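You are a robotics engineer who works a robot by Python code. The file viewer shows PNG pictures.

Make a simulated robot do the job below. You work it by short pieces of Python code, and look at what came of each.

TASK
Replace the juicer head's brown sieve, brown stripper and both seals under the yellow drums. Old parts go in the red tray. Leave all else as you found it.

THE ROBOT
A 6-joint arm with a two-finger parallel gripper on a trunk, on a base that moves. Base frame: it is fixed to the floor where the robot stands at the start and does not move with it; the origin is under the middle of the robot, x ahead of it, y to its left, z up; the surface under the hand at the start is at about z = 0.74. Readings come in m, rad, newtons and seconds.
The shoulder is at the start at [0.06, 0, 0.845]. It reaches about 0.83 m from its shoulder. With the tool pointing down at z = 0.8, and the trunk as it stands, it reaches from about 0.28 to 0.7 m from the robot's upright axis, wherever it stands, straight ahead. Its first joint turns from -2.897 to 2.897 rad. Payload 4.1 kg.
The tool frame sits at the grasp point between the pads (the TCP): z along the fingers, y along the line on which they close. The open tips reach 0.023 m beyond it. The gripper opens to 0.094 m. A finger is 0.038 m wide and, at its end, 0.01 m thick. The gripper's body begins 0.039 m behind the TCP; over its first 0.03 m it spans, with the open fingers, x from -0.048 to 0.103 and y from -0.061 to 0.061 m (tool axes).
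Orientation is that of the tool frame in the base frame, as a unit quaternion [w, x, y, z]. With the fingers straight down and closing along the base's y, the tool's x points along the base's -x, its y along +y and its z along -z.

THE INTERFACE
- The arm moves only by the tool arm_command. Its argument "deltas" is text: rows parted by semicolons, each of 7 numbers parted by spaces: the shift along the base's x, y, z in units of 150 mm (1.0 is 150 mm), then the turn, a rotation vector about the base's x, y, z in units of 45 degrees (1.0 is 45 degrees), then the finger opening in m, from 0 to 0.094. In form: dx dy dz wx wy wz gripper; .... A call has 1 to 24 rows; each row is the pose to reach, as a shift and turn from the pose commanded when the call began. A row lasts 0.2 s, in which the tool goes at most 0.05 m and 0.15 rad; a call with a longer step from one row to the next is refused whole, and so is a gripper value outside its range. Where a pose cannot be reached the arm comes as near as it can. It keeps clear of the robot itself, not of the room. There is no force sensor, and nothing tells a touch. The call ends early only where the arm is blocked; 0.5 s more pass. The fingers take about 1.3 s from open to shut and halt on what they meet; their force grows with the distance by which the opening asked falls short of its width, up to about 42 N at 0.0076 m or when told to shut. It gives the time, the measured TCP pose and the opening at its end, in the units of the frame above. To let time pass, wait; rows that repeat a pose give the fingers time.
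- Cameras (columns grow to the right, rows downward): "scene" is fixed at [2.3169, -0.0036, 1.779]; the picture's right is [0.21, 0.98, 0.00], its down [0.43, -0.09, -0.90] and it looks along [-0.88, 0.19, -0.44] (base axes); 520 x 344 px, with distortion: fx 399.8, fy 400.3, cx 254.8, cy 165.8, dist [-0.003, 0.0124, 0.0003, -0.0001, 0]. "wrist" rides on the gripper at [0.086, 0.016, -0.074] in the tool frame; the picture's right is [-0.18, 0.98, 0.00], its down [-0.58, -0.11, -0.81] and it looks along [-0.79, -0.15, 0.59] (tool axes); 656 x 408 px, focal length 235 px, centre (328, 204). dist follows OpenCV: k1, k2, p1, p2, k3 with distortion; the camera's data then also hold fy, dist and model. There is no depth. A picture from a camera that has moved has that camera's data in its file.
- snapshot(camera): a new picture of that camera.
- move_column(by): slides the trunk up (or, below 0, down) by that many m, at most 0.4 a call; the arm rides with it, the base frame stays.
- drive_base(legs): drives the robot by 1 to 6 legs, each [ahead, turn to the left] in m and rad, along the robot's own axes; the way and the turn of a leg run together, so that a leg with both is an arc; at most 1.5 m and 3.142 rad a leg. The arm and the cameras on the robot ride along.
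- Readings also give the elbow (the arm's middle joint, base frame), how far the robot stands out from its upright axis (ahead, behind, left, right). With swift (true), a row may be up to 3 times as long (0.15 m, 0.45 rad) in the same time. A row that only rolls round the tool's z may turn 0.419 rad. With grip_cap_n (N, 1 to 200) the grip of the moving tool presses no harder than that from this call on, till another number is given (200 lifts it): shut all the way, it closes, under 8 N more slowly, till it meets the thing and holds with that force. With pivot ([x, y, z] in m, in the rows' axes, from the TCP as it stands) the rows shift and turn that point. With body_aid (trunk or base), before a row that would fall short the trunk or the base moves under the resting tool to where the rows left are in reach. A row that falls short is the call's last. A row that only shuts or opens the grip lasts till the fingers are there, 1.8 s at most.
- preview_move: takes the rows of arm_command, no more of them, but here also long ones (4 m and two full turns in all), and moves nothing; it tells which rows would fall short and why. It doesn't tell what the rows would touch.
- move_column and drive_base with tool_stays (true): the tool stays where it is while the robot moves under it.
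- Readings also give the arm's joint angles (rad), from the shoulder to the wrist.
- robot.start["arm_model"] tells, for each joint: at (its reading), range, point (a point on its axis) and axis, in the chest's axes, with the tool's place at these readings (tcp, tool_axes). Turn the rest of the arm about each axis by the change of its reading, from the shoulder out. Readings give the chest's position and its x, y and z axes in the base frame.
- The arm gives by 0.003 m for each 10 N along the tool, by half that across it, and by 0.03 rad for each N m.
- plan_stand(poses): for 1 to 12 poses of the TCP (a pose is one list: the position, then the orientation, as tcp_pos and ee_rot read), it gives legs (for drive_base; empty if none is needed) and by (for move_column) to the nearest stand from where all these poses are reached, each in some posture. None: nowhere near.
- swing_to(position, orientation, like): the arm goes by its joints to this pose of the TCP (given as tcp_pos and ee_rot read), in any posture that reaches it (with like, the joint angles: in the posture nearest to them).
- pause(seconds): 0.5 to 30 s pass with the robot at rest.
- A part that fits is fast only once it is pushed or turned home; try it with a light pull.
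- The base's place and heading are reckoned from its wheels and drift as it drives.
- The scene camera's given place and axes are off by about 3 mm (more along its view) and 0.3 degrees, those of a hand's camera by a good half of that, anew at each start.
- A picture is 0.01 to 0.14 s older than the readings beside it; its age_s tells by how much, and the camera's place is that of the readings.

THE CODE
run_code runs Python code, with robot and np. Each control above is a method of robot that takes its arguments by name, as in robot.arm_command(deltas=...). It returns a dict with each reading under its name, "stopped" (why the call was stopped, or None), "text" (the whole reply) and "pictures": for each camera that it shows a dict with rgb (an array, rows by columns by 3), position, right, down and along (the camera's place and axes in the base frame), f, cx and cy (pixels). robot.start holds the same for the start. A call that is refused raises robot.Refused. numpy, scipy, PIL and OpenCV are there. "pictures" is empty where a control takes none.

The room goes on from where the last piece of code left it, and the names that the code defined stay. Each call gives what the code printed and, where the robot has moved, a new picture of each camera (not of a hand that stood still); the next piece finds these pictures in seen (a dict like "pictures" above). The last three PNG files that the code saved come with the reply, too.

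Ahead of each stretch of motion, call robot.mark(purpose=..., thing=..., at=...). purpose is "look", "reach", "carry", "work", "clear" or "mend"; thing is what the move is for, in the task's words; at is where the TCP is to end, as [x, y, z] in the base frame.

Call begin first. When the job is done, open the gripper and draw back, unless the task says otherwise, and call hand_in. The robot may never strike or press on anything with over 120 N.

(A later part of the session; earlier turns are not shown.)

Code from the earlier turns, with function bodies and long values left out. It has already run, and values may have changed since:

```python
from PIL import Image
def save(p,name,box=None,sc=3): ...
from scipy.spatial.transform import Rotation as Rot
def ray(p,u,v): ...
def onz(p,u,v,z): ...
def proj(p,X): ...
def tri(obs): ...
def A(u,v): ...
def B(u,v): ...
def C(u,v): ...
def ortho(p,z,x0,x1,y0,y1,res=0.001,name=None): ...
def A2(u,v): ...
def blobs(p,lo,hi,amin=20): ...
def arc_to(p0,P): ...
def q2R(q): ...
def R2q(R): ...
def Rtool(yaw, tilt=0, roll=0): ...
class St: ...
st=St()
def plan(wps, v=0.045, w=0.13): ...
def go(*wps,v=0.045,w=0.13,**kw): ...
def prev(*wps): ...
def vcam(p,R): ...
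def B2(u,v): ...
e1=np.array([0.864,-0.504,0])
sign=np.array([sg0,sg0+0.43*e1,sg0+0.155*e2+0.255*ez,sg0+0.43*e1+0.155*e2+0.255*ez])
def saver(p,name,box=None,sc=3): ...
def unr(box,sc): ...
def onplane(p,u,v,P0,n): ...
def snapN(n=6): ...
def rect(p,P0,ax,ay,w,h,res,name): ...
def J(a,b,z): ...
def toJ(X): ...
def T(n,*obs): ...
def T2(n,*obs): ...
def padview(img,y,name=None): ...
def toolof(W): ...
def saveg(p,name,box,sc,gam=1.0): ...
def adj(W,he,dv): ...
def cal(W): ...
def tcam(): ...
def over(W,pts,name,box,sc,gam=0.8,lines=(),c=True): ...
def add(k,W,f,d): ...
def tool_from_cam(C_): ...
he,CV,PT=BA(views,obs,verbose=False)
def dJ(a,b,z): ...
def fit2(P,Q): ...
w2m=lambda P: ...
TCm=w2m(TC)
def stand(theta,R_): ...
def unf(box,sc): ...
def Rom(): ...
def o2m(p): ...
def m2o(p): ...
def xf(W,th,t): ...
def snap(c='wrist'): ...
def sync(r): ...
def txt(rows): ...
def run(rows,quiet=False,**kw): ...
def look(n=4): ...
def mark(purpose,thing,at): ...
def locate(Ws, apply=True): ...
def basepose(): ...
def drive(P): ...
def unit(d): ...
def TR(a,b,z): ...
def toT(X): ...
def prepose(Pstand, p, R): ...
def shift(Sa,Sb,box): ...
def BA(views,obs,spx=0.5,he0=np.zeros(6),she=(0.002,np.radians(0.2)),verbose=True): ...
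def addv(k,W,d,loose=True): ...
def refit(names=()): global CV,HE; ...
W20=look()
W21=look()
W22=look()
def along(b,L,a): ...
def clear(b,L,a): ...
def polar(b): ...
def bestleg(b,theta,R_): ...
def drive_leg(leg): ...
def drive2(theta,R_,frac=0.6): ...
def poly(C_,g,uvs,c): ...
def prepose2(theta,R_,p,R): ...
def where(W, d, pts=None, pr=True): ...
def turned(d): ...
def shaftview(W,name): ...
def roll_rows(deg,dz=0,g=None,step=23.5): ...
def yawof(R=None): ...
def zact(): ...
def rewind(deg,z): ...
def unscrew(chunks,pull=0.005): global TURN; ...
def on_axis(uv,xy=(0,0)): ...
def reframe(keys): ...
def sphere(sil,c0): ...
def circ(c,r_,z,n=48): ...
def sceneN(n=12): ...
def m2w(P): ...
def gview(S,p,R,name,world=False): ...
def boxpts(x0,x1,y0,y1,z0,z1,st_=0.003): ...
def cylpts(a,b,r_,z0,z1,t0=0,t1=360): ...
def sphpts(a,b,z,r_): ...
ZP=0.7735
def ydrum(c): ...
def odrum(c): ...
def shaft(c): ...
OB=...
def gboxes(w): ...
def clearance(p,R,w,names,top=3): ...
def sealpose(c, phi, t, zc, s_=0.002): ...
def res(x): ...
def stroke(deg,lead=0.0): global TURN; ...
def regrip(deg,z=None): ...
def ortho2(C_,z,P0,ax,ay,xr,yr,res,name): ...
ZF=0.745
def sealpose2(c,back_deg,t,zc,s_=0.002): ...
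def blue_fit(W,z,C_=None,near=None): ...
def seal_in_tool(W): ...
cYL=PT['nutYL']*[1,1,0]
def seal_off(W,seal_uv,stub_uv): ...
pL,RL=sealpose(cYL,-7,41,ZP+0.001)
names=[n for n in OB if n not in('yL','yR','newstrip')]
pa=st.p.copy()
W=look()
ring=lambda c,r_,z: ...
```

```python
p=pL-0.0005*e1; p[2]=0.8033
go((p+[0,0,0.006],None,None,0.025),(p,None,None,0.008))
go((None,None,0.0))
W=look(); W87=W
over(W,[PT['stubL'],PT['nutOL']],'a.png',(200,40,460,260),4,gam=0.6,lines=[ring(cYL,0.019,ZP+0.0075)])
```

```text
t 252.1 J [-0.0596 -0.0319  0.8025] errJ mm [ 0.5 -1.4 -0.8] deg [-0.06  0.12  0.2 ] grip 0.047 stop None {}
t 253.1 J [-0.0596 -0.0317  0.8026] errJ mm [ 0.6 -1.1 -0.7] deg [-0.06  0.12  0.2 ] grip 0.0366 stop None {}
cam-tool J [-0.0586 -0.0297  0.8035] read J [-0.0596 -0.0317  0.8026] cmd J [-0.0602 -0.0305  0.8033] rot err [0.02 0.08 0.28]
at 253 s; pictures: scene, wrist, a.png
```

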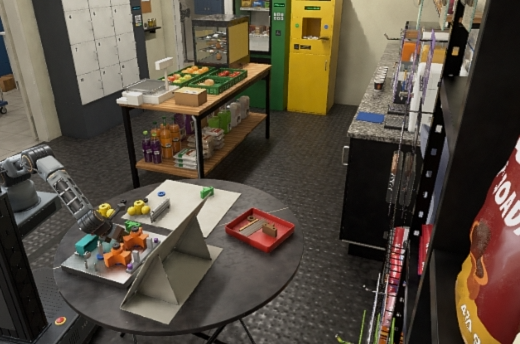

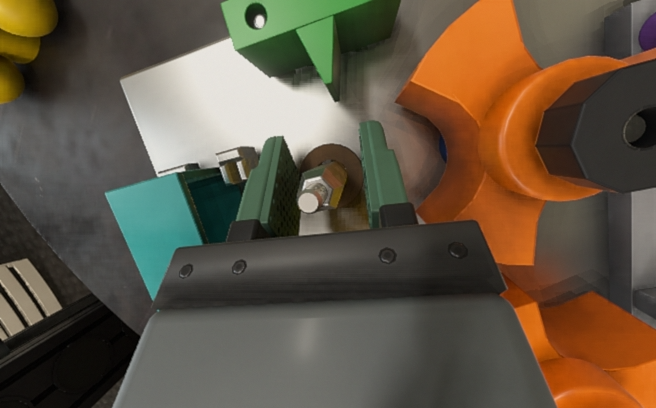

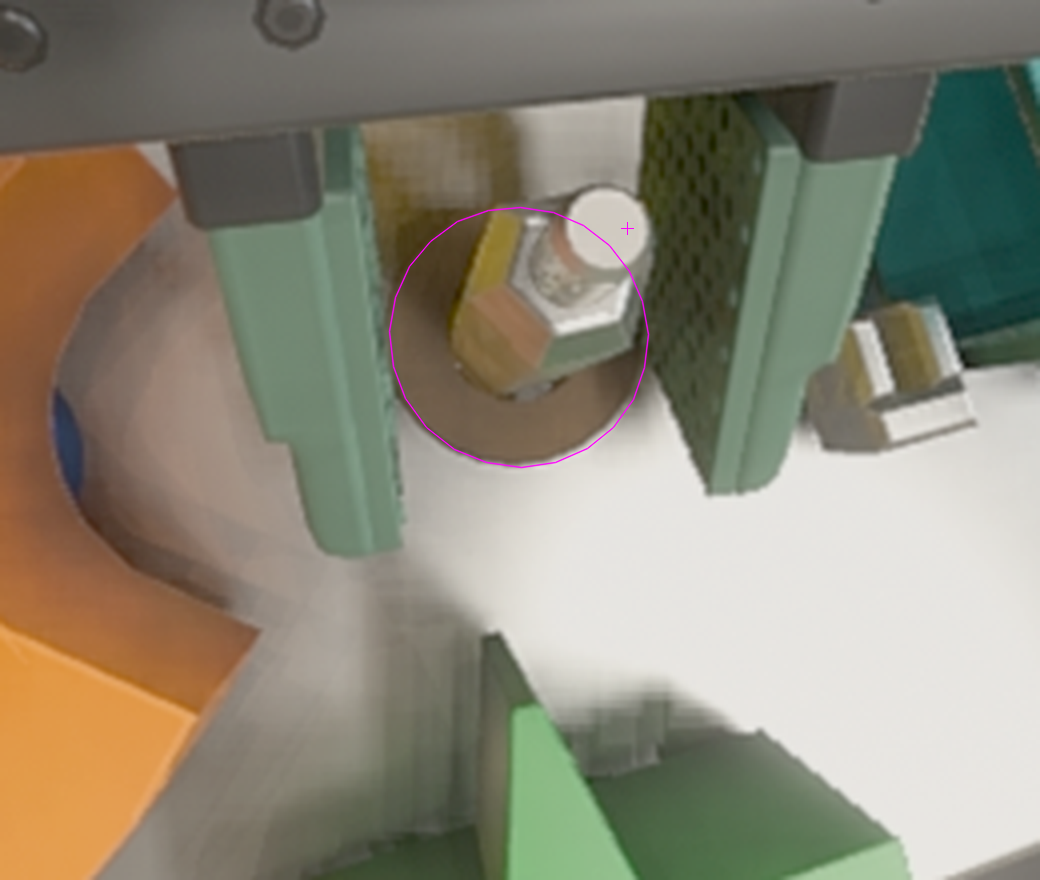

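```python
pL0=st.p.copy()
mark('carry','old left seal',pL0+[0,0,0.1])
r=go((pL0+[0,0,0.004],None,None),v=0.004)
Wm=look(); W88=Wm
over(Wm,[],'b.png',(200,40,460,260),4,gam=0.6)
if o2m(r['tcp_pos'])[2]-st.p[2]>-0.0025:
    go((pL0+[0,0,0.045],None,None,0.02),(pL0+[0,0,0.095],None,None,0.03))
W=look(); W89=W
over(W,[PT['stubL']],'a.png',(200,40,460,260),4,gam=0.6)
print(polar(basepose()))
```

```text
t 253.7 J [-0.0594 -0.032   0.8054] errJ mm [ 0.7 -1.5 -1.9] deg [-0.06  0.12  0.2 ] grip 0.0366 stop None {}
cam-tool J [-0.0594 -0.0313  0.8073] read J [-0.0594 -0.032   0.8054] cmd J [-0.0602 -0.0305  0.8073] rot err [0.   0.11 0.1 ]
t 255.1 J [-0.0611 -0.0282  0.8972] errJ mm [-0.9  2.4 -1.1] deg [-0.06  0.24  0.11] grip 0.0366 stop None {}
cam-tool J [-0.0612 -0.0287  0.8988] read J [-0.0611 -0.0282  0.8972] cmd J [-0.0602 -0.0305  0.8983] rot err [-0.04  0.12  0.13]
(np.float64(72.38431101131684), np.float64(0.7874359078943982), np.float64(-5.294300859492138))
at 255 s; pictures: scene, wrist, b.png, a.png
```

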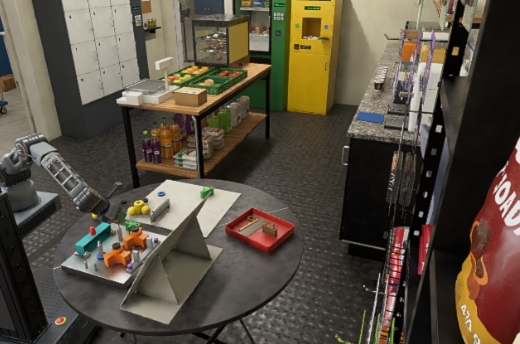

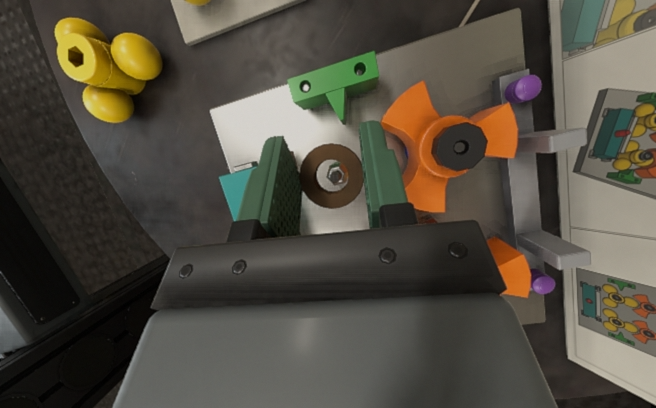

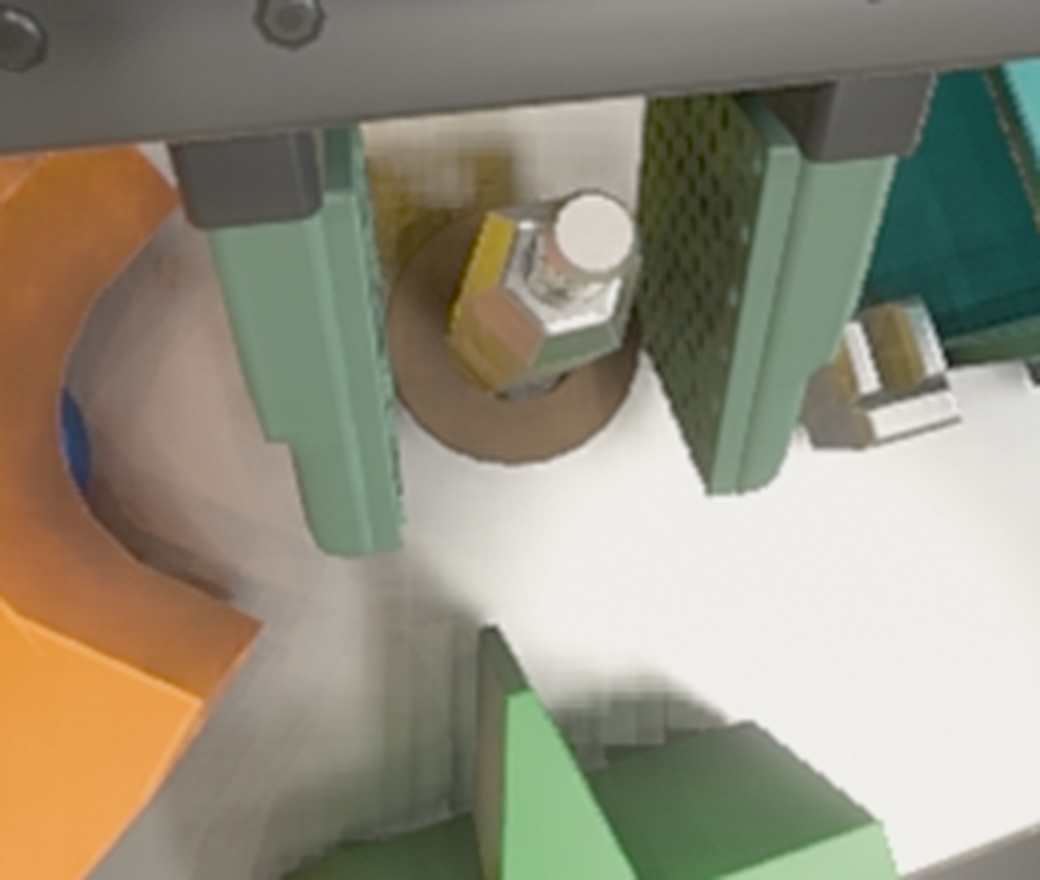

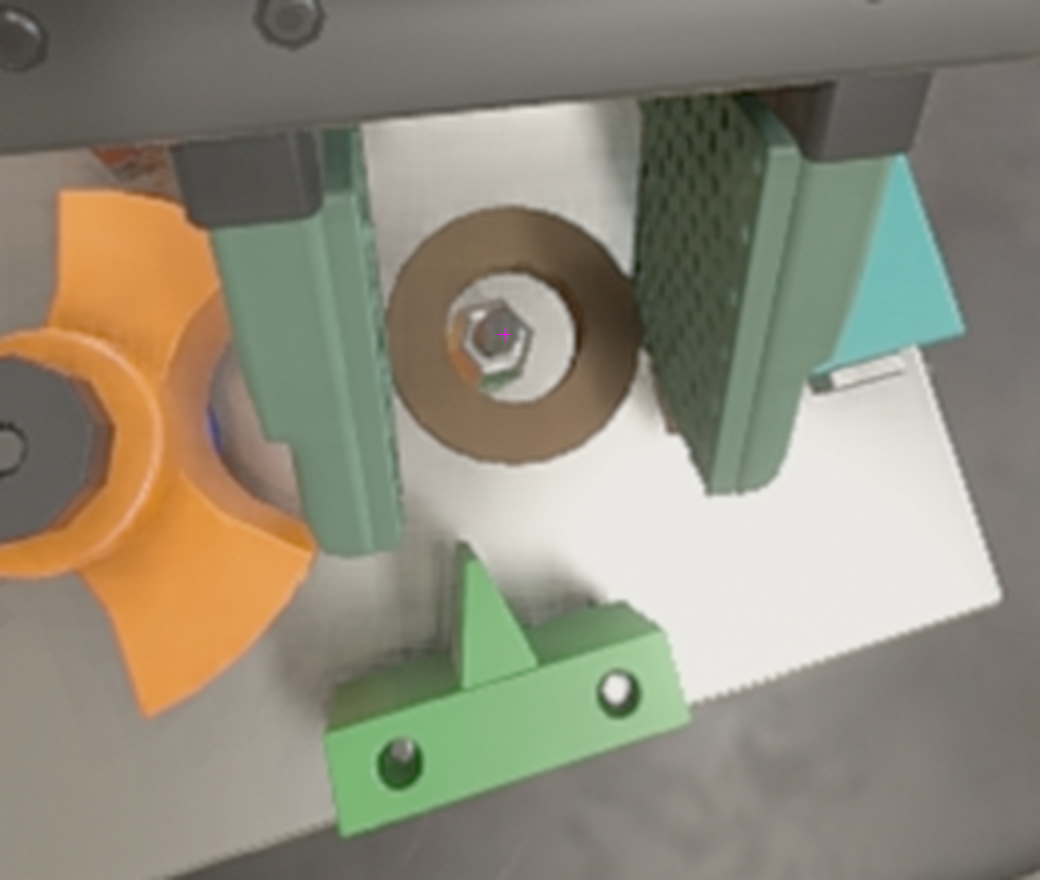

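```python
pT,RT=sealpose2(TR(0.10,0.016,0),221,22,ZF+0.006)
print(pT, TCm, np.linalg.norm((pT-np.r_[TCm[:2],0])[:2]), np.linalg.norm((st.p-np.r_[TCm[:2],0])[:2]))
pp,Rp=prepose2(-23,0.78,np.r_[pT[:2],0.93],RT)
print(pp,toJ(pp),yawof(Rp),np.linalg.norm((pp-np.r_[TCm[:2],0])[:2]), st.p)
prev((pp,Rp))
print({k:np.round(v,3) for k,v in PT.items() if k.startswith('tr') or k.startswith('mat')})
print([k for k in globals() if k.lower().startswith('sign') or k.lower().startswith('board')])
```

```text
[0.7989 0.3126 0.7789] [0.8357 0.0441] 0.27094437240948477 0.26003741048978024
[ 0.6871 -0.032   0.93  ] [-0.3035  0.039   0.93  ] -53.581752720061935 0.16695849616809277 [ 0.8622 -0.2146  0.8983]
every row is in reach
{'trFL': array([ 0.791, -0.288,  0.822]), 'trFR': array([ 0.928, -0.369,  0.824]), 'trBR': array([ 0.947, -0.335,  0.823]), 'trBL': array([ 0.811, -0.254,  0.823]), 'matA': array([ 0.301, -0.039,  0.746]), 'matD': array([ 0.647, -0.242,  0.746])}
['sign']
at 255 s; pictures: scene, wrist
```

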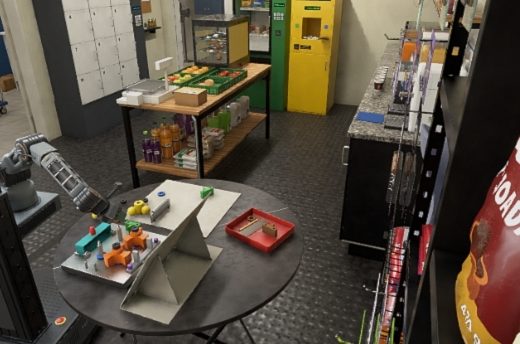

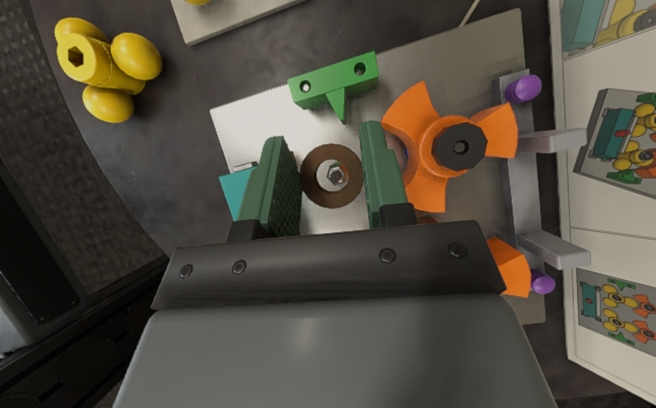

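```python
print(sign)
b=basepose(); leg=bestleg(b,-23,0.78); print(b,leg)
def handpath(p,b,leg,n=9):
    for f in np.linspace(0,1,n):
        q=along(b,leg[0]*f,leg[1]*f); Rz=Rot.from_rotvec([0,0,leg[1]*f]); P=np.r_[q[:2],0]+Rz.apply(np.array(p)-np.r_[b[:2],0])
        print(round(f,2),P,'J',toJ(P),'polar',np.round(polar(q),3))
handpath(pp,b,leg)
print('from here'); handpath(st.p,b,leg)
```

```text
[[ 0.846   0.032   0.75  ]
 [ 1.2175 -0.1847  0.75  ]
 [ 0.9241  0.1659  1.005 ]
 [ 1.2956 -0.0508  1.005 ]]
[ 0.5974 -0.7064  2.7417] [1.2723166145501428, -1.4908296563176102]
0.0 [ 0.6871 -0.032   0.93  ] J [-0.3035  0.039   0.93  ] polar [72.384  0.787 -5.294]
0.12 [0.6706 0.0149 0.93  ] J [-0.3414  0.0712  0.93  ] polar [60.751  0.774 -4.338]
0.25 [0.663 0.064 0.93 ] J [-0.3726  0.1098  0.93  ] polar [48.92   0.764 -3.184]
0.38 [0.6648 0.1137 0.93  ] J [-0.3962  0.1536  0.93  ] polar [36.938  0.757 -1.88 ]
0.5 [0.6756 0.1622 0.93  ] J [-0.4112  0.2009  0.93  ] polar [24.864  0.753 -0.483]
0.62 [0.6953 0.2078 0.93  ] J [-0.4172  0.2503  0.93  ] polar [12.766  0.754  0.937]
0.75 [0.7231 0.249  0.93  ] J [-0.414   0.2999  0.93  ] polar [0.715 0.758 2.312]
0.88 [0.758  0.2843 0.93  ] J [-0.4016  0.348   0.93  ] polar [-11.225   0.767   3.574]
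1.0 [0.7989 0.3126 0.93  ] J [-0.3805  0.393   0.93  ] polar [-22.997   0.778   4.669]
from here
0.0 [ 0.8622 -0.2146  0.8983] J [-0.0602 -0.0305  0.8983] polar [72.384  0.787 -5.294]
0.12 [ 0.8088 -0.197   0.8983] J [-0.1151 -0.0422  0.8983] polar [60.751  0.774 -4.338]
0.25 [ 0.7596 -0.1698  0.8983] J [-0.1713 -0.0435  0.8983] polar [48.92   0.764 -3.184]
0.38 [ 0.7163 -0.134   0.8983] J [-0.2268 -0.0344  0.8983] polar [36.938  0.757 -1.88 ]
0.5 [ 0.6804 -0.0908  0.8983] J [-0.2796 -0.0152  0.8983] polar [24.864  0.753 -0.483]
0.62 [ 0.6532 -0.0417  0.8983] J [-0.3279  0.0135  0.8983] polar [12.766  0.754  0.937]
0.75 [0.6355 0.0117 0.8983] J [-0.3701  0.0507  0.8983] polar [0.715 0.758 2.312]
0.88 [0.6279 0.0673 0.8983] J [-0.4046  0.095   0.8983] polar [-11.225   0.767   3.574]
1.0 [0.6309 0.1234 0.8983] J [-0.4304  0.1449  0.8983] polar [-22.997   0.778   4.669]
at 255 s; pictures: none, as the robot has not moved
```

```python
mark('carry','old left seal',pT)
go((st.p+[-0.02,0.01,0.022],None,None),(pp,Rp,None),v=0.048)
drive2(-23,0.78,0.6)
W=look(); W90=W
Image.fromarray(W['rgb']).resize((1312,816),Image.LANCZOS).rotate(180).save('a.png')
print(st.p,yawof(), list(PT))
```

```text
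t 256.8 J [-0.3038  0.039   0.9282] errJ mm [-0.3  0.  -1.8] deg [0.02 0.02 0.13] grip 0.0366 stop None {}
leg [ 0.763 -0.894] clear 0.081
t 260.9 stopped None polar [16.719  0.753 -0.794] grip 0.0366
leg [ 0.527 -0.591] clear 0.077
t 264.6 stopped None polar [-23.121   0.772   5.184] grip 0.0366
cam-tool J [-0.378   0.401   0.9301] read J [-0.3763  0.3998  0.9291] cmd J [-0.3771  0.4004  0.9296] rot err [ 0.   -0.11  0.01]
[0.8055 0.3173 0.9296] -138.58352635294256 ['nutYR', 'nutYL', 'nutOR', 'nutOL', 'gfar', 'gnear', 'bfar', 'bnear', 'trFL', 'trFR', 'trBR', 'trBL', 'red', 'railBR', 'railFR', 'railFL', 'railBL', 'svR', 'svL', 'plFR', 'plBR', 'otip', 'obot', 'otip2', 'nsR', 'nsFR', 'nsBR', 'nsL', 'nsFL', 'nsBL', 'bFO', 'bNO', 'bNI', 'bFI', 'bW', 'bNIb', 'seal1', 'matA', 'matD', 'osA', 'osB', 'seal2', 'plFL', 'pinF', 'pinN', 'knobR', 'stubR', 'stubL', 'knobL', 'drumR', 'drumL']
at 265 s; pictures: scene, wrist, a.png
```

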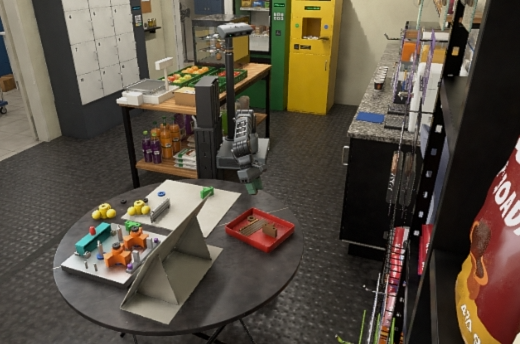

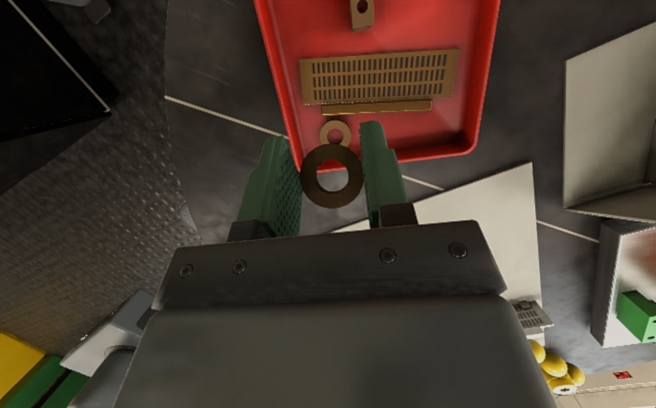

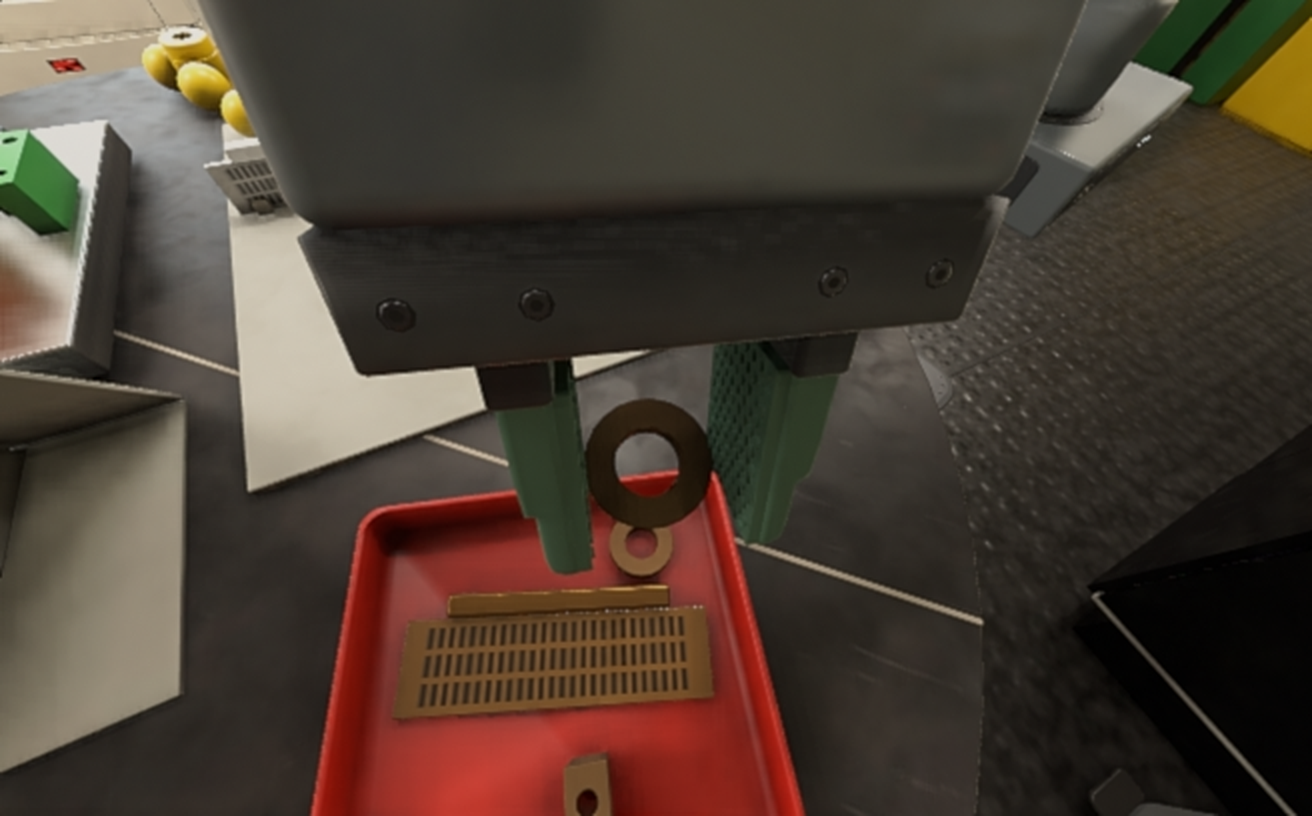

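```python
print({k:PT[k] for k in ['osA','osB']}, toT(PT['osA']), toT(PT['osB']))
nm=['osA','osB','gfar','gnear','plFL','nsR','drumL']
print(dict(zip(nm,proj(cal(W),[PT[n] for n in nm]).round(1))))
over(W,[PT[n] for n in nm]+[TR(0.047,0.021,ZF+0.0075)],'a.png',(0,0,656,408),2,gam=0.7)
over(W,[],'b.png',(270,20,490,180),6,gam=0.7)
over(W,[],'c.png',(500,140,656,400),4,gam=0.7)
```

```text
{'osA': array([0.8641, 0.2744, 0.752 ]), 'osB': array([0.8991, 0.2989, 0.75  ])} [0.1715 0.0471 0.752 ] [0.176  0.0896 0.75  ]
{'osA': array([403.5,  87.5]), 'osB': array([407.9,  38.2]), 'gfar': array([632. , 310.1]), 'gnear': array([628.6, 327.4]), 'plFL': array([585.7, 338. ]), 'nsR': array([531.9, 316. ]), 'drumL': array([549.5, 383.3])}
at 265 s; pictures: a.png, b.png, c.png
```

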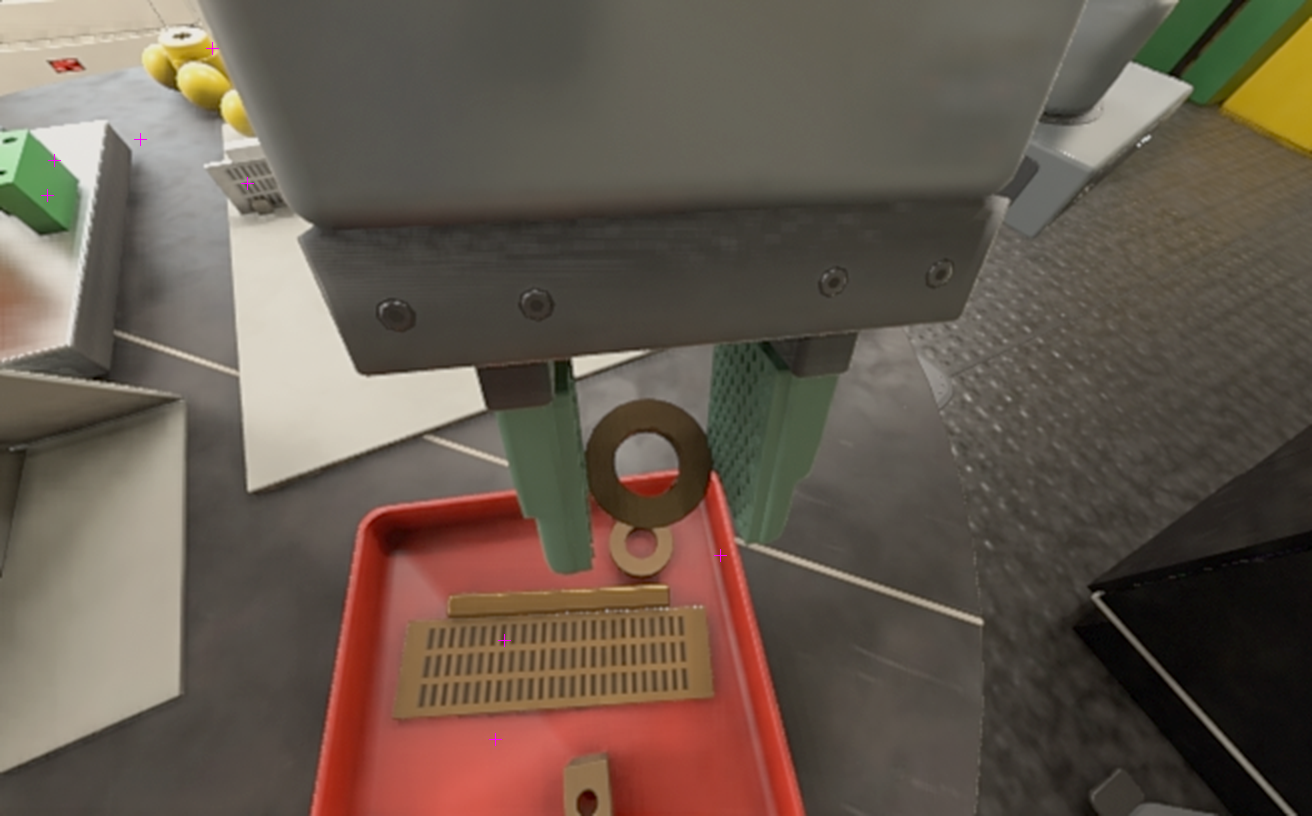

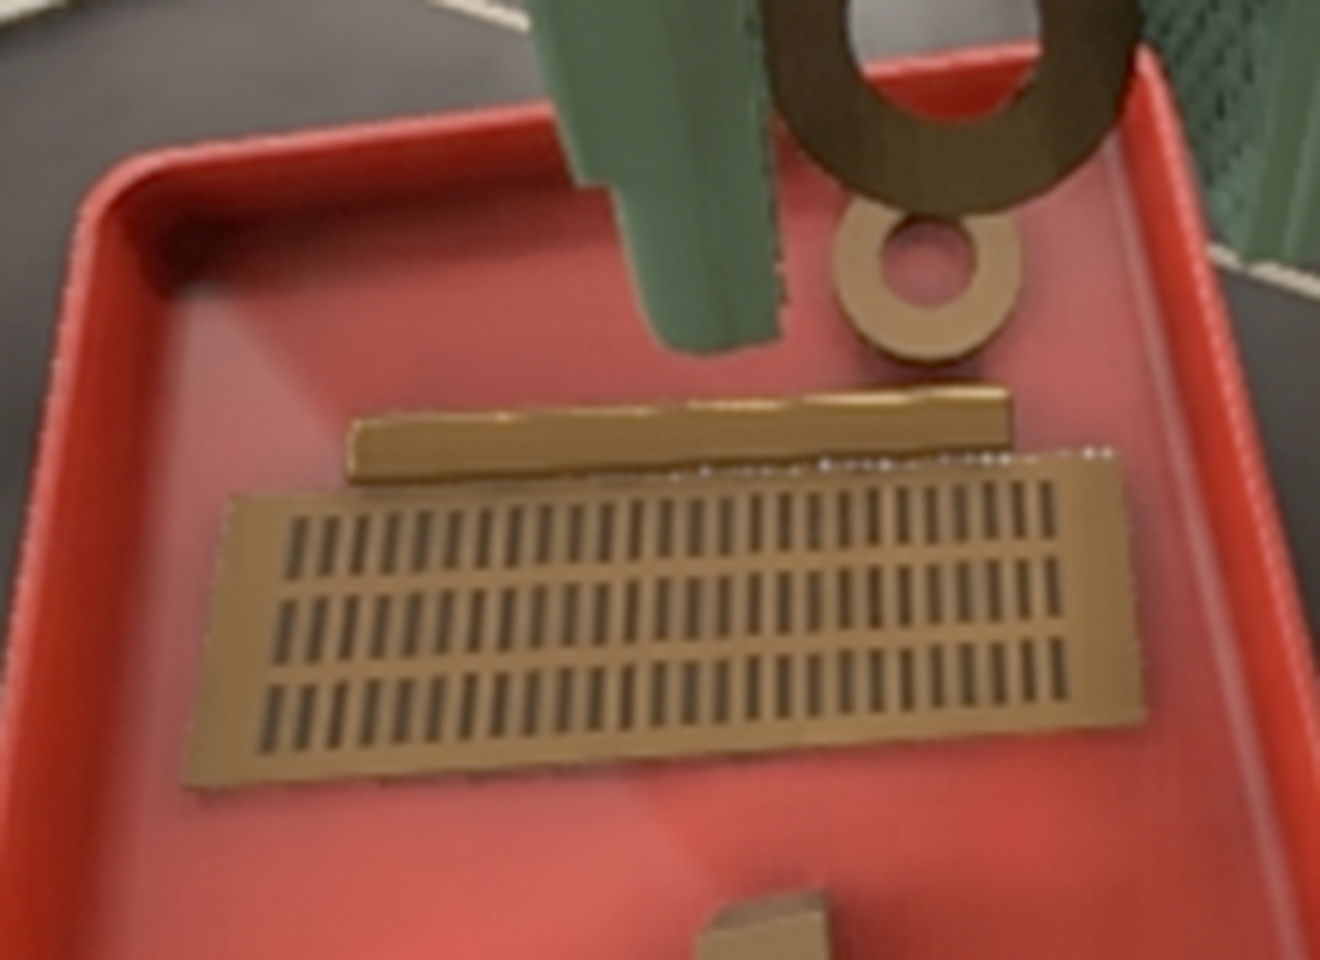

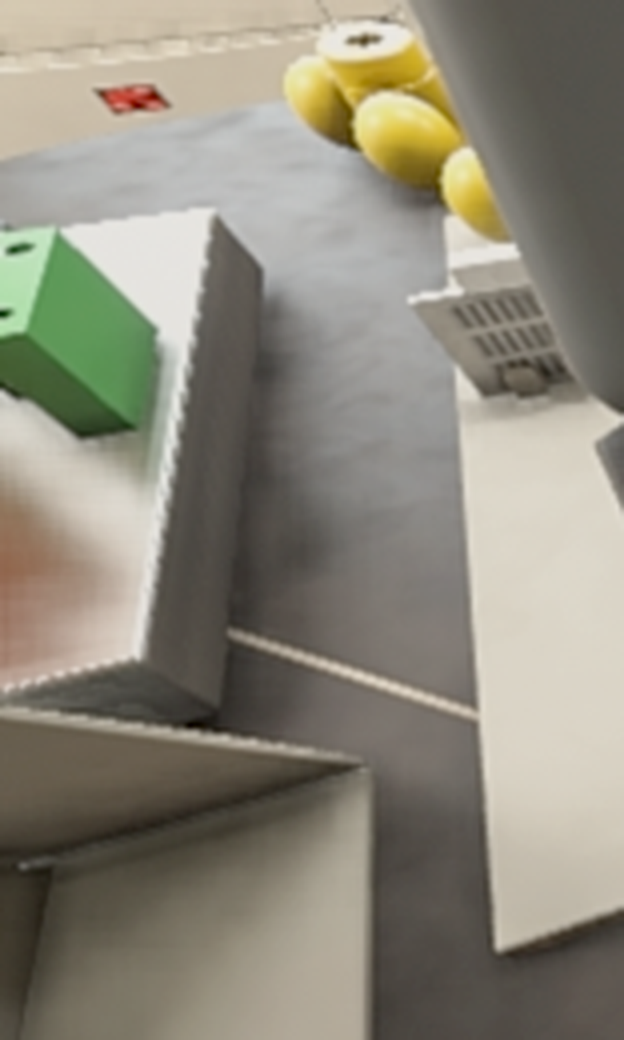

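```python
ub=unr((270,20,490,180),6); uc=unr((500,140,656,400),4)
d={'osA':ub(231,494),'osB':ub(185,788),'gnear':uc(19,247),'gfar':uc(1,313),'plFL':uc(213,209),'nsR':uc(411,299),'drumL':uc(366,40)}
locate([(W,d)])
C_=cal(W)
for n,uv,z in [('seal',ub(928,262),ZF+0.0075),('railA',ub(350,421),ZF+0.011),('railB',ub(1008,390),ZF+0.011),('rimA',ub(160,150),0.775),('rimB',ub(550,104),0.775),('rimC',ub(1140,45),0.775),('floor',ub(330,213),ZF),('floor2',ub(570,188),ZF)]:
    print(n,toT(onz(C_,*uv,z)))
print(toT(st.p),polar(basepose()))
PT['matC']=onz(C_,*uc(497,952),0.7465); PT['plBL']=onz(C_,*uc(138,660),ZP); print(PT['matC'],toJ(PT['plBL']))
```

```text
turn deg 1.66 shift at tool mm [-20.8  44.3  -1.4] res [-1.4 -0.   0.9  0.6 -0.3 -0.2  1.1 -0.2 -0.7 -1.3  1.4 -0.5 -1.4  0.1 -1.4]
seal [0.0458 0.0205 0.7525]
railA [0.153  0.0376 0.756 ]
railB [0.034 0.047 0.756]
rimA [ 0.185  -0.0102  0.775 ]
rimB [ 0.1154 -0.0115  0.775 ]
rimC [-0.0001 -0.0115  0.775 ]
floor [ 0.1638 -0.0056  0.745 ]
floor2 [ 0.1166 -0.0054  0.745 ]
[0.0538 0.0443 0.9296] (np.float64(-24.137666834555713), np.float64(0.8015935201019091), np.float64(7.858243325684035))
[0.8687 0.136  0.7465] [-0.153   0.1417  0.7735]
at 265 s; pictures: none, as the robot has not moved
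```

```python
pT,RT=sealpose2(TR(0.10,0.0175,0),221,22,ZF+0.0075)
mark('carry','old left seal',pT)
go((pT+[0,0,0.07],RT,None),(pT+[0,0,0.02],RT,None,0.035),(pT,RT,None,0.015),v=0.045)
W=look(); W91=W
over(W,[TR(0.047,0.021,ZF+0.0075)],'a.png',(180,0,500,260),4,gam=0.6)
```

```text
t 266.4 J [-0.3788  0.3944  0.7787] errJ mm [ 1.2 -0.1 -1.7] deg [0.07 0.25 0.24] grip 0.0366 stop None {}
cam-tool J [-0.3778  0.3943  0.7804] read J [-0.3788  0.3944  0.7787] cmd J [-0.38    0.3944  0.7804] rot err [0.1  0.17 0.28]
at 266 s; pictures: scene, wrist, a.png
```

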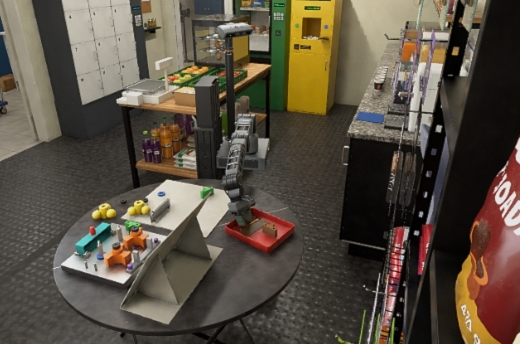

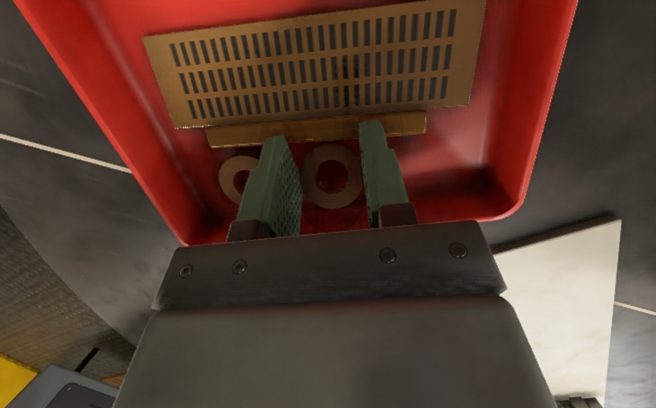

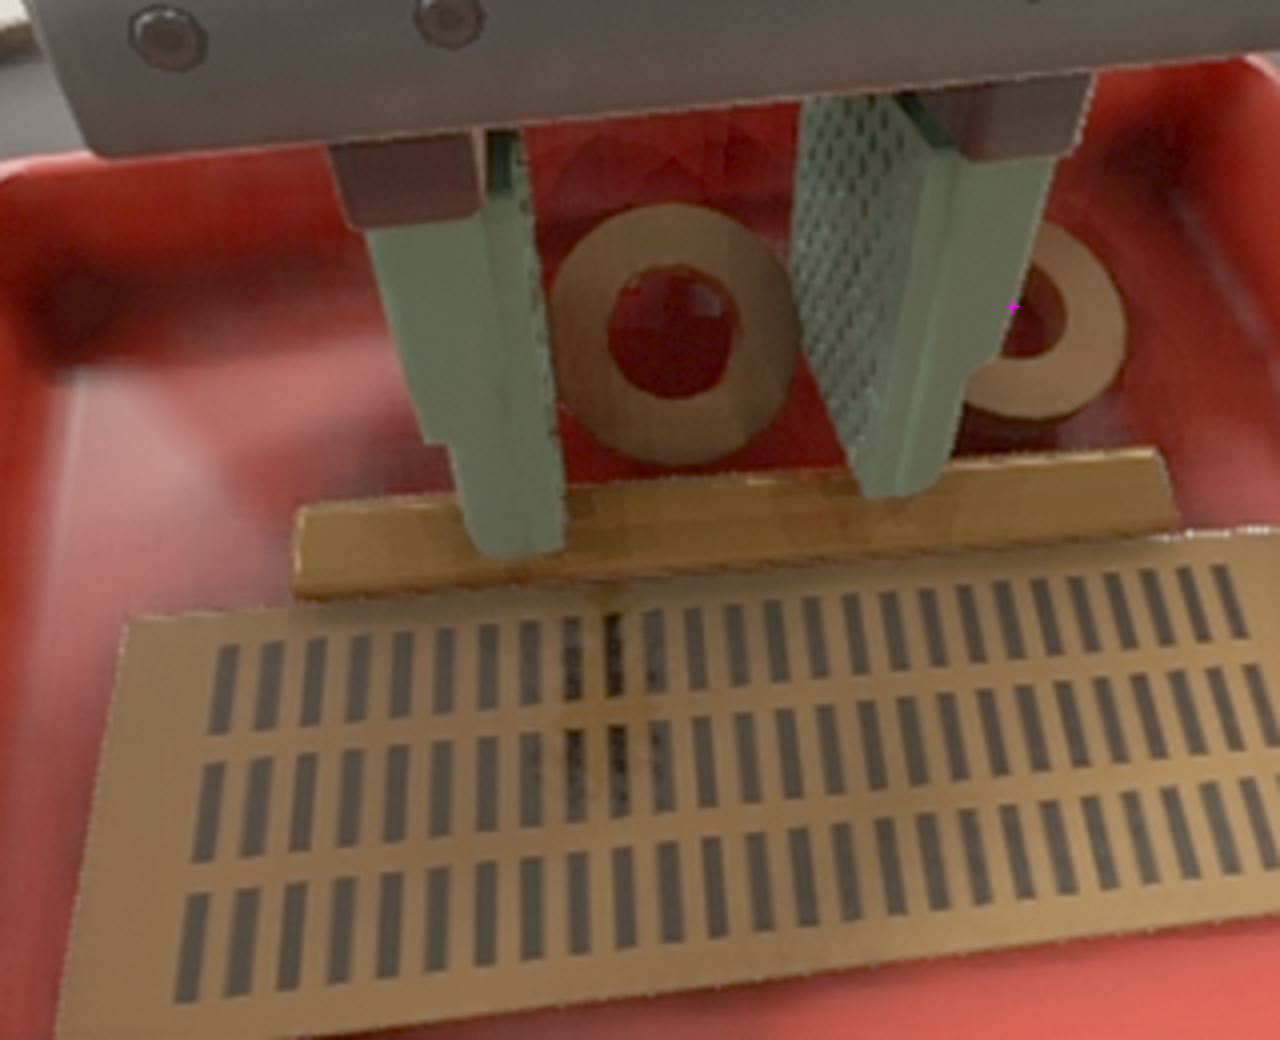

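```python
mark('clear','old left seal',pT+[0,0,0.08])
go((None,None,0.046),quiet=True)
W=look(); W92=W
over(W,[],'a.png',(180,0,500,260),3,gam=0.6)
print({k:v for k,v in st.r.items() if 'joint' in k})
hN=[np.array([0.5357,0.1492,0.786]),np.array([0.512,0.1872,0.786])]; cN=(hN[0]+hN[1])/2
print(np.degrees(np.arctan2(*(hN[1]-hN[0])[[1,0]])))
prev((pT+[0,0,0.09],None),((pT+cN)/2*[1,1,0]+[0,0,0.89],Rtool(-55,-10)),(cN+[0,0,0.08],Rtool(32)),(cN+[0,0,0.01],None))
prev((pT+[0,0,0.09],None),((pT+cN)/2*[1,1,0]+[0,0,0.89],Rtool(125,-10)),(cN+[0,0,0.08],Rtool(32)),(cN+[0,0,0.01],None))
for n,w_ in [('20',W20),('21',W21),('22',W22)]:
    print(n,toJ(toolof(w_)[0]),toJ(w_['tcp']) if 'tcp' in w_ else None)
im=np.concatenate([np.array(Image.fromarray(w_['rgb']).crop((180,40,480,260)).resize((600,440),Image.LANCZOS).rotate(180)) for w_ in (W20,W21,W22)],1); Image.fromarray(im).save('b.png')
```

```text
cam-tool J [-0.3782  0.3946  0.7826] read J [-0.3768  0.3943  0.7813] cmd J [-0.38    0.3944  0.7804] rot err [ 0.07 -0.24  0.15]
{'joint angles': [1.534, 1.401, 0.0, 0.414, 0.351, 1.124, 2.054], "joints allow a turn about the tool's z of": [0.873, -5.061]}
121.95113869930756
every row is in reach
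would fall short: row 2, 3 (row 2: joint 6 at its end (1 is at the shoulder); short by 0.071 m and 0.768 rad; another posture of the arm reaches the last pose; with body_aid the robot looks for a place from which the rows are in reach)
20 [ 0.1273 -0.0184  0.8216] [ 0.1273 -0.0208  0.8214]
21 [ 0.1271 -0.0195  0.8435] [ 0.1281 -0.0198  0.8421]
22 [ 0.1257 -0.018   0.8714] [ 0.1272 -0.0188  0.8693]
at 267 s; pictures: scene, wrist, a.png, b.png
```

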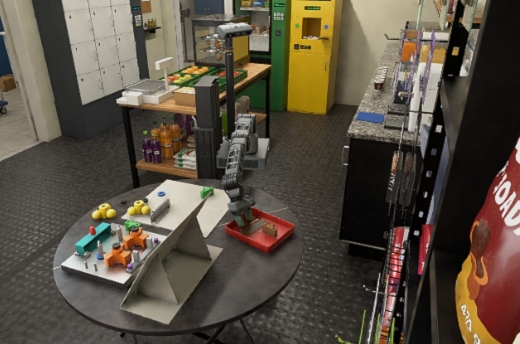

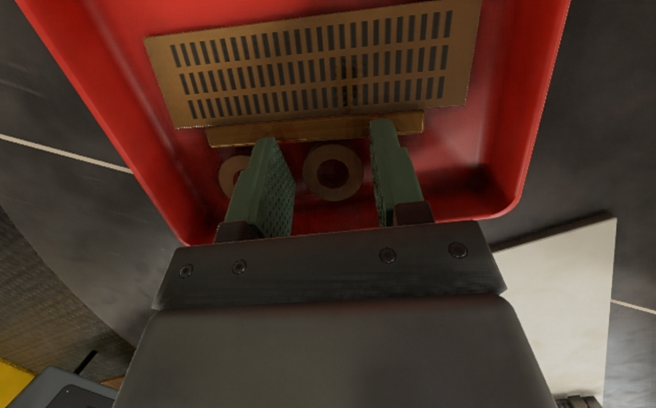

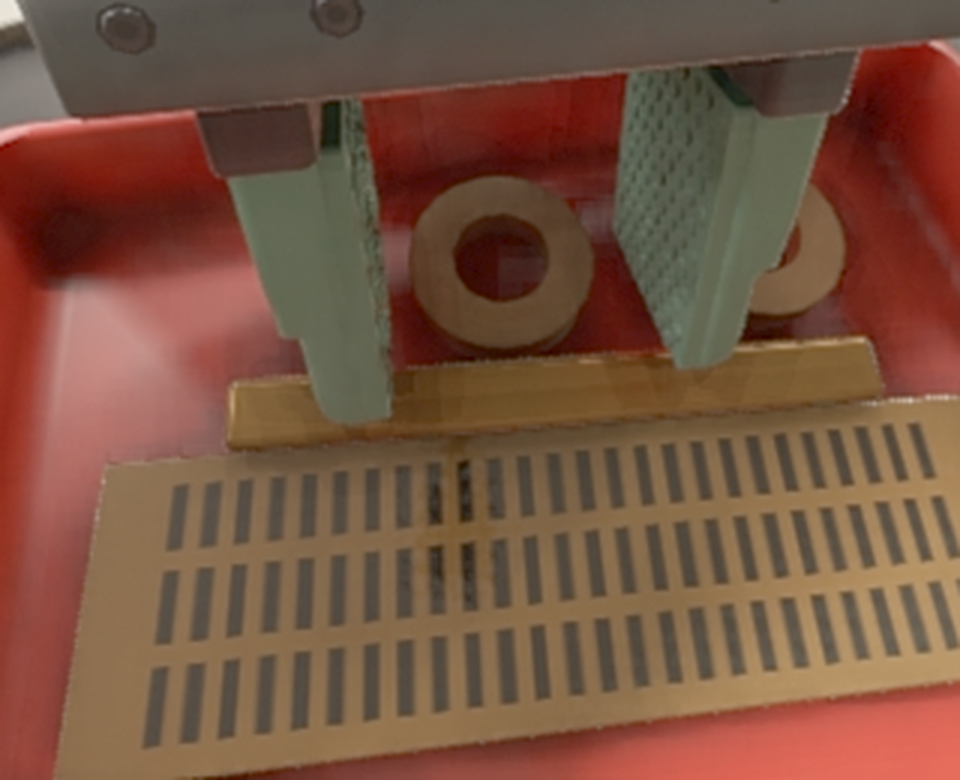

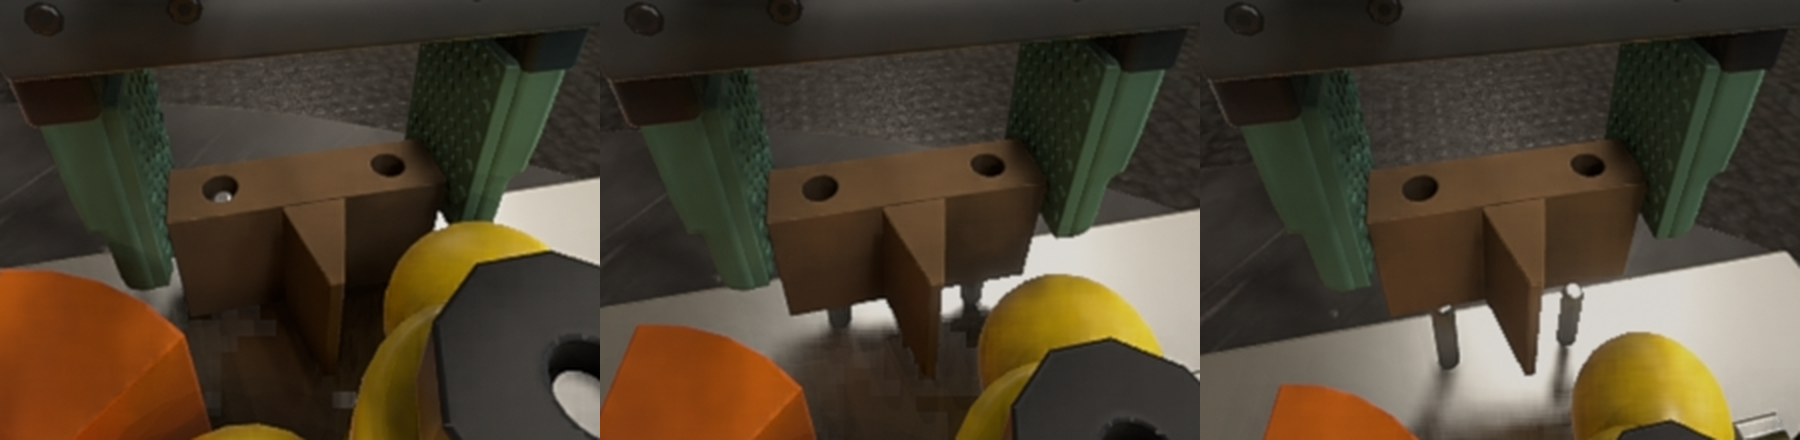

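```python
go((pT+[0,0,0.05],None,None,0.04),quiet=True) if False else None
mark('reach','new green stripper',cN+[0,0,0.01])
mid=(pT+cN)/2*[1,1,0]+[0,0,0.885]
go((pT+[0,0,0.06],None,0.046,0.035),(pT+[-0.03,-0.012,0.09],Rtool(232,-19),0.055),(mid,Rtool(-55,-10),0.08),(cN+[0,0,0.085],Rtool(25),0.088),(cN+[0,0,0.06],Rtool(32),0.088),v=0.045,w=0.145)
W=look(); W93=W
over(W,hN+[PT['nsL'],PT['seal1'],PT['matC']],'a.png',(0,0,656,408),2,gam=0.7)
over(W,hN,'b.png',(240,110,420,260),7,gam=0.7)
```

```text
t 272.6 J [-0.5441  0.1303  0.8454] errJ mm [ 1.3  0.7 -0.6] deg [0.   0.   0.08] grip 0.0874 stop None {}
cam-tool J [-0.5456  0.1286  0.8452] read J [-0.5441  0.1303  0.8454] cmd J [-0.5454  0.1297  0.846 ] rot err [-0.12  0.11  0.13]
at 273 s; pictures: scene, wrist, a.png, b.png
```

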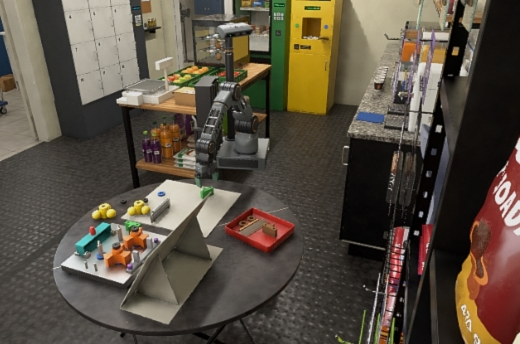

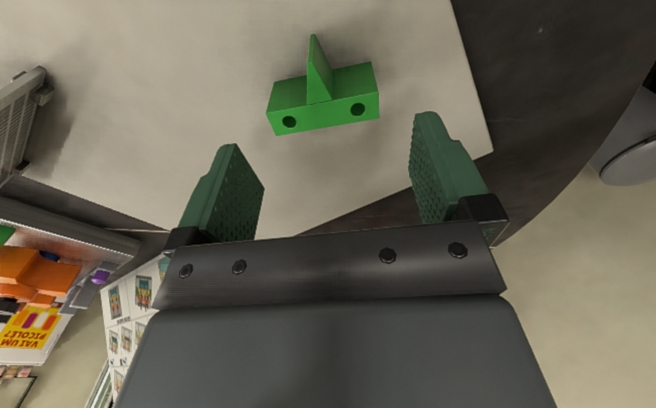

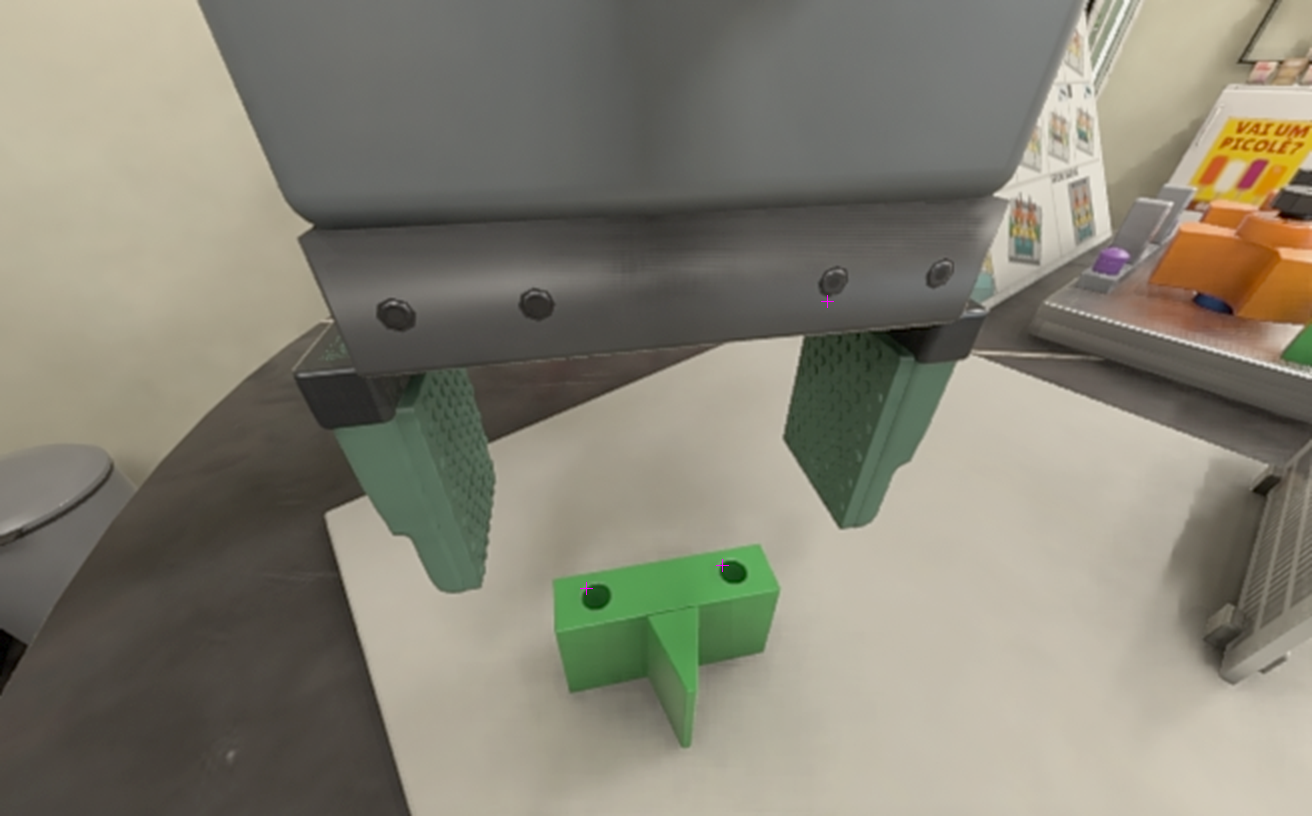

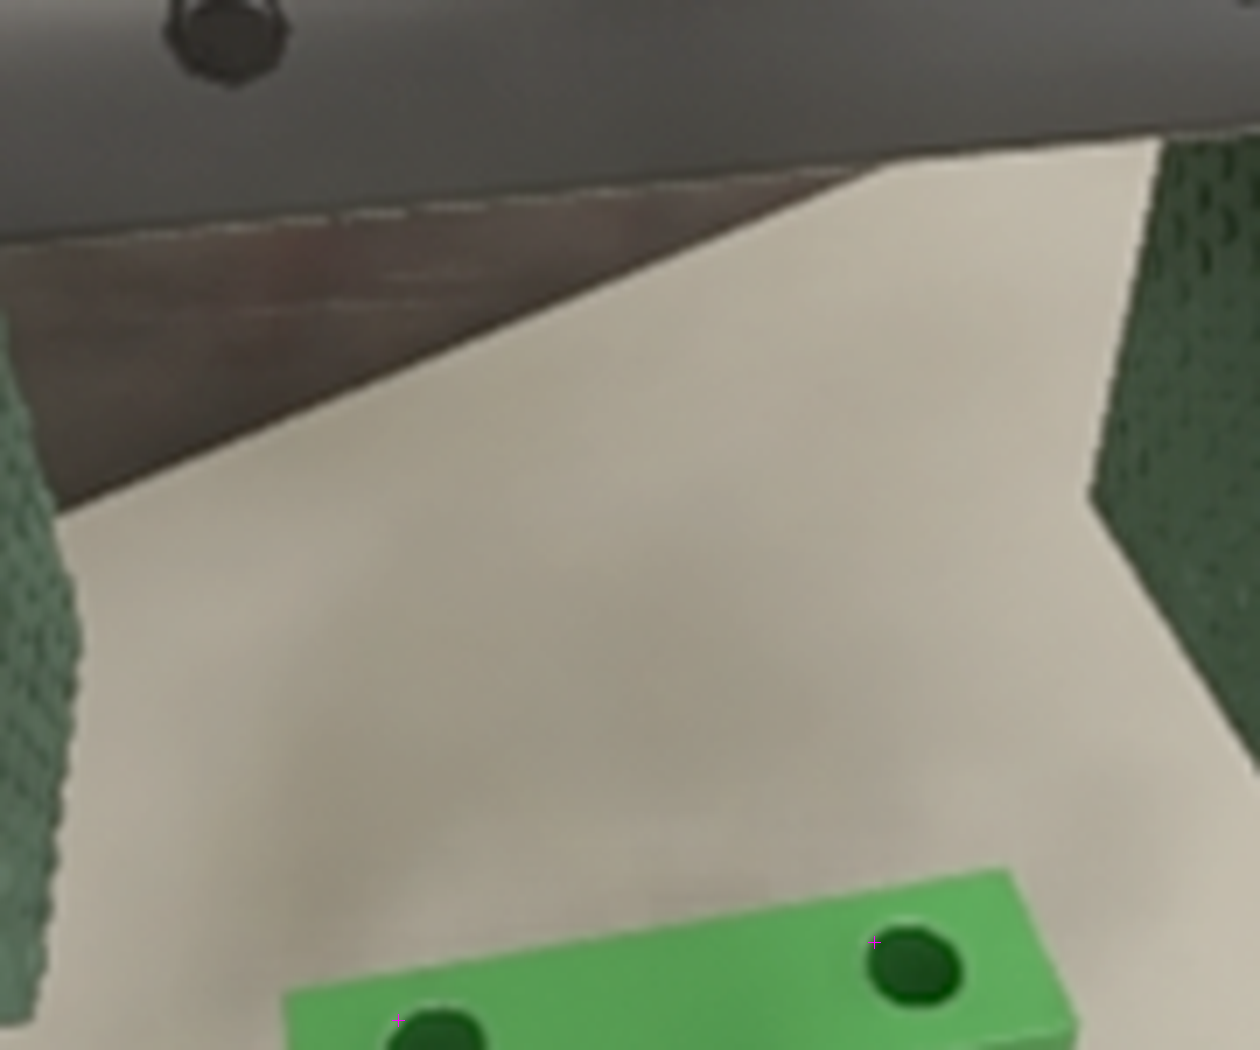

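```python
over(W,[],'a.png',(255,25,395,145),8,gam=0.7)
over(W20,[],'b.png',(245,60,415,200),7,gam=0.55)
```

```text
at 273 s; pictures: a.png, b.png
```

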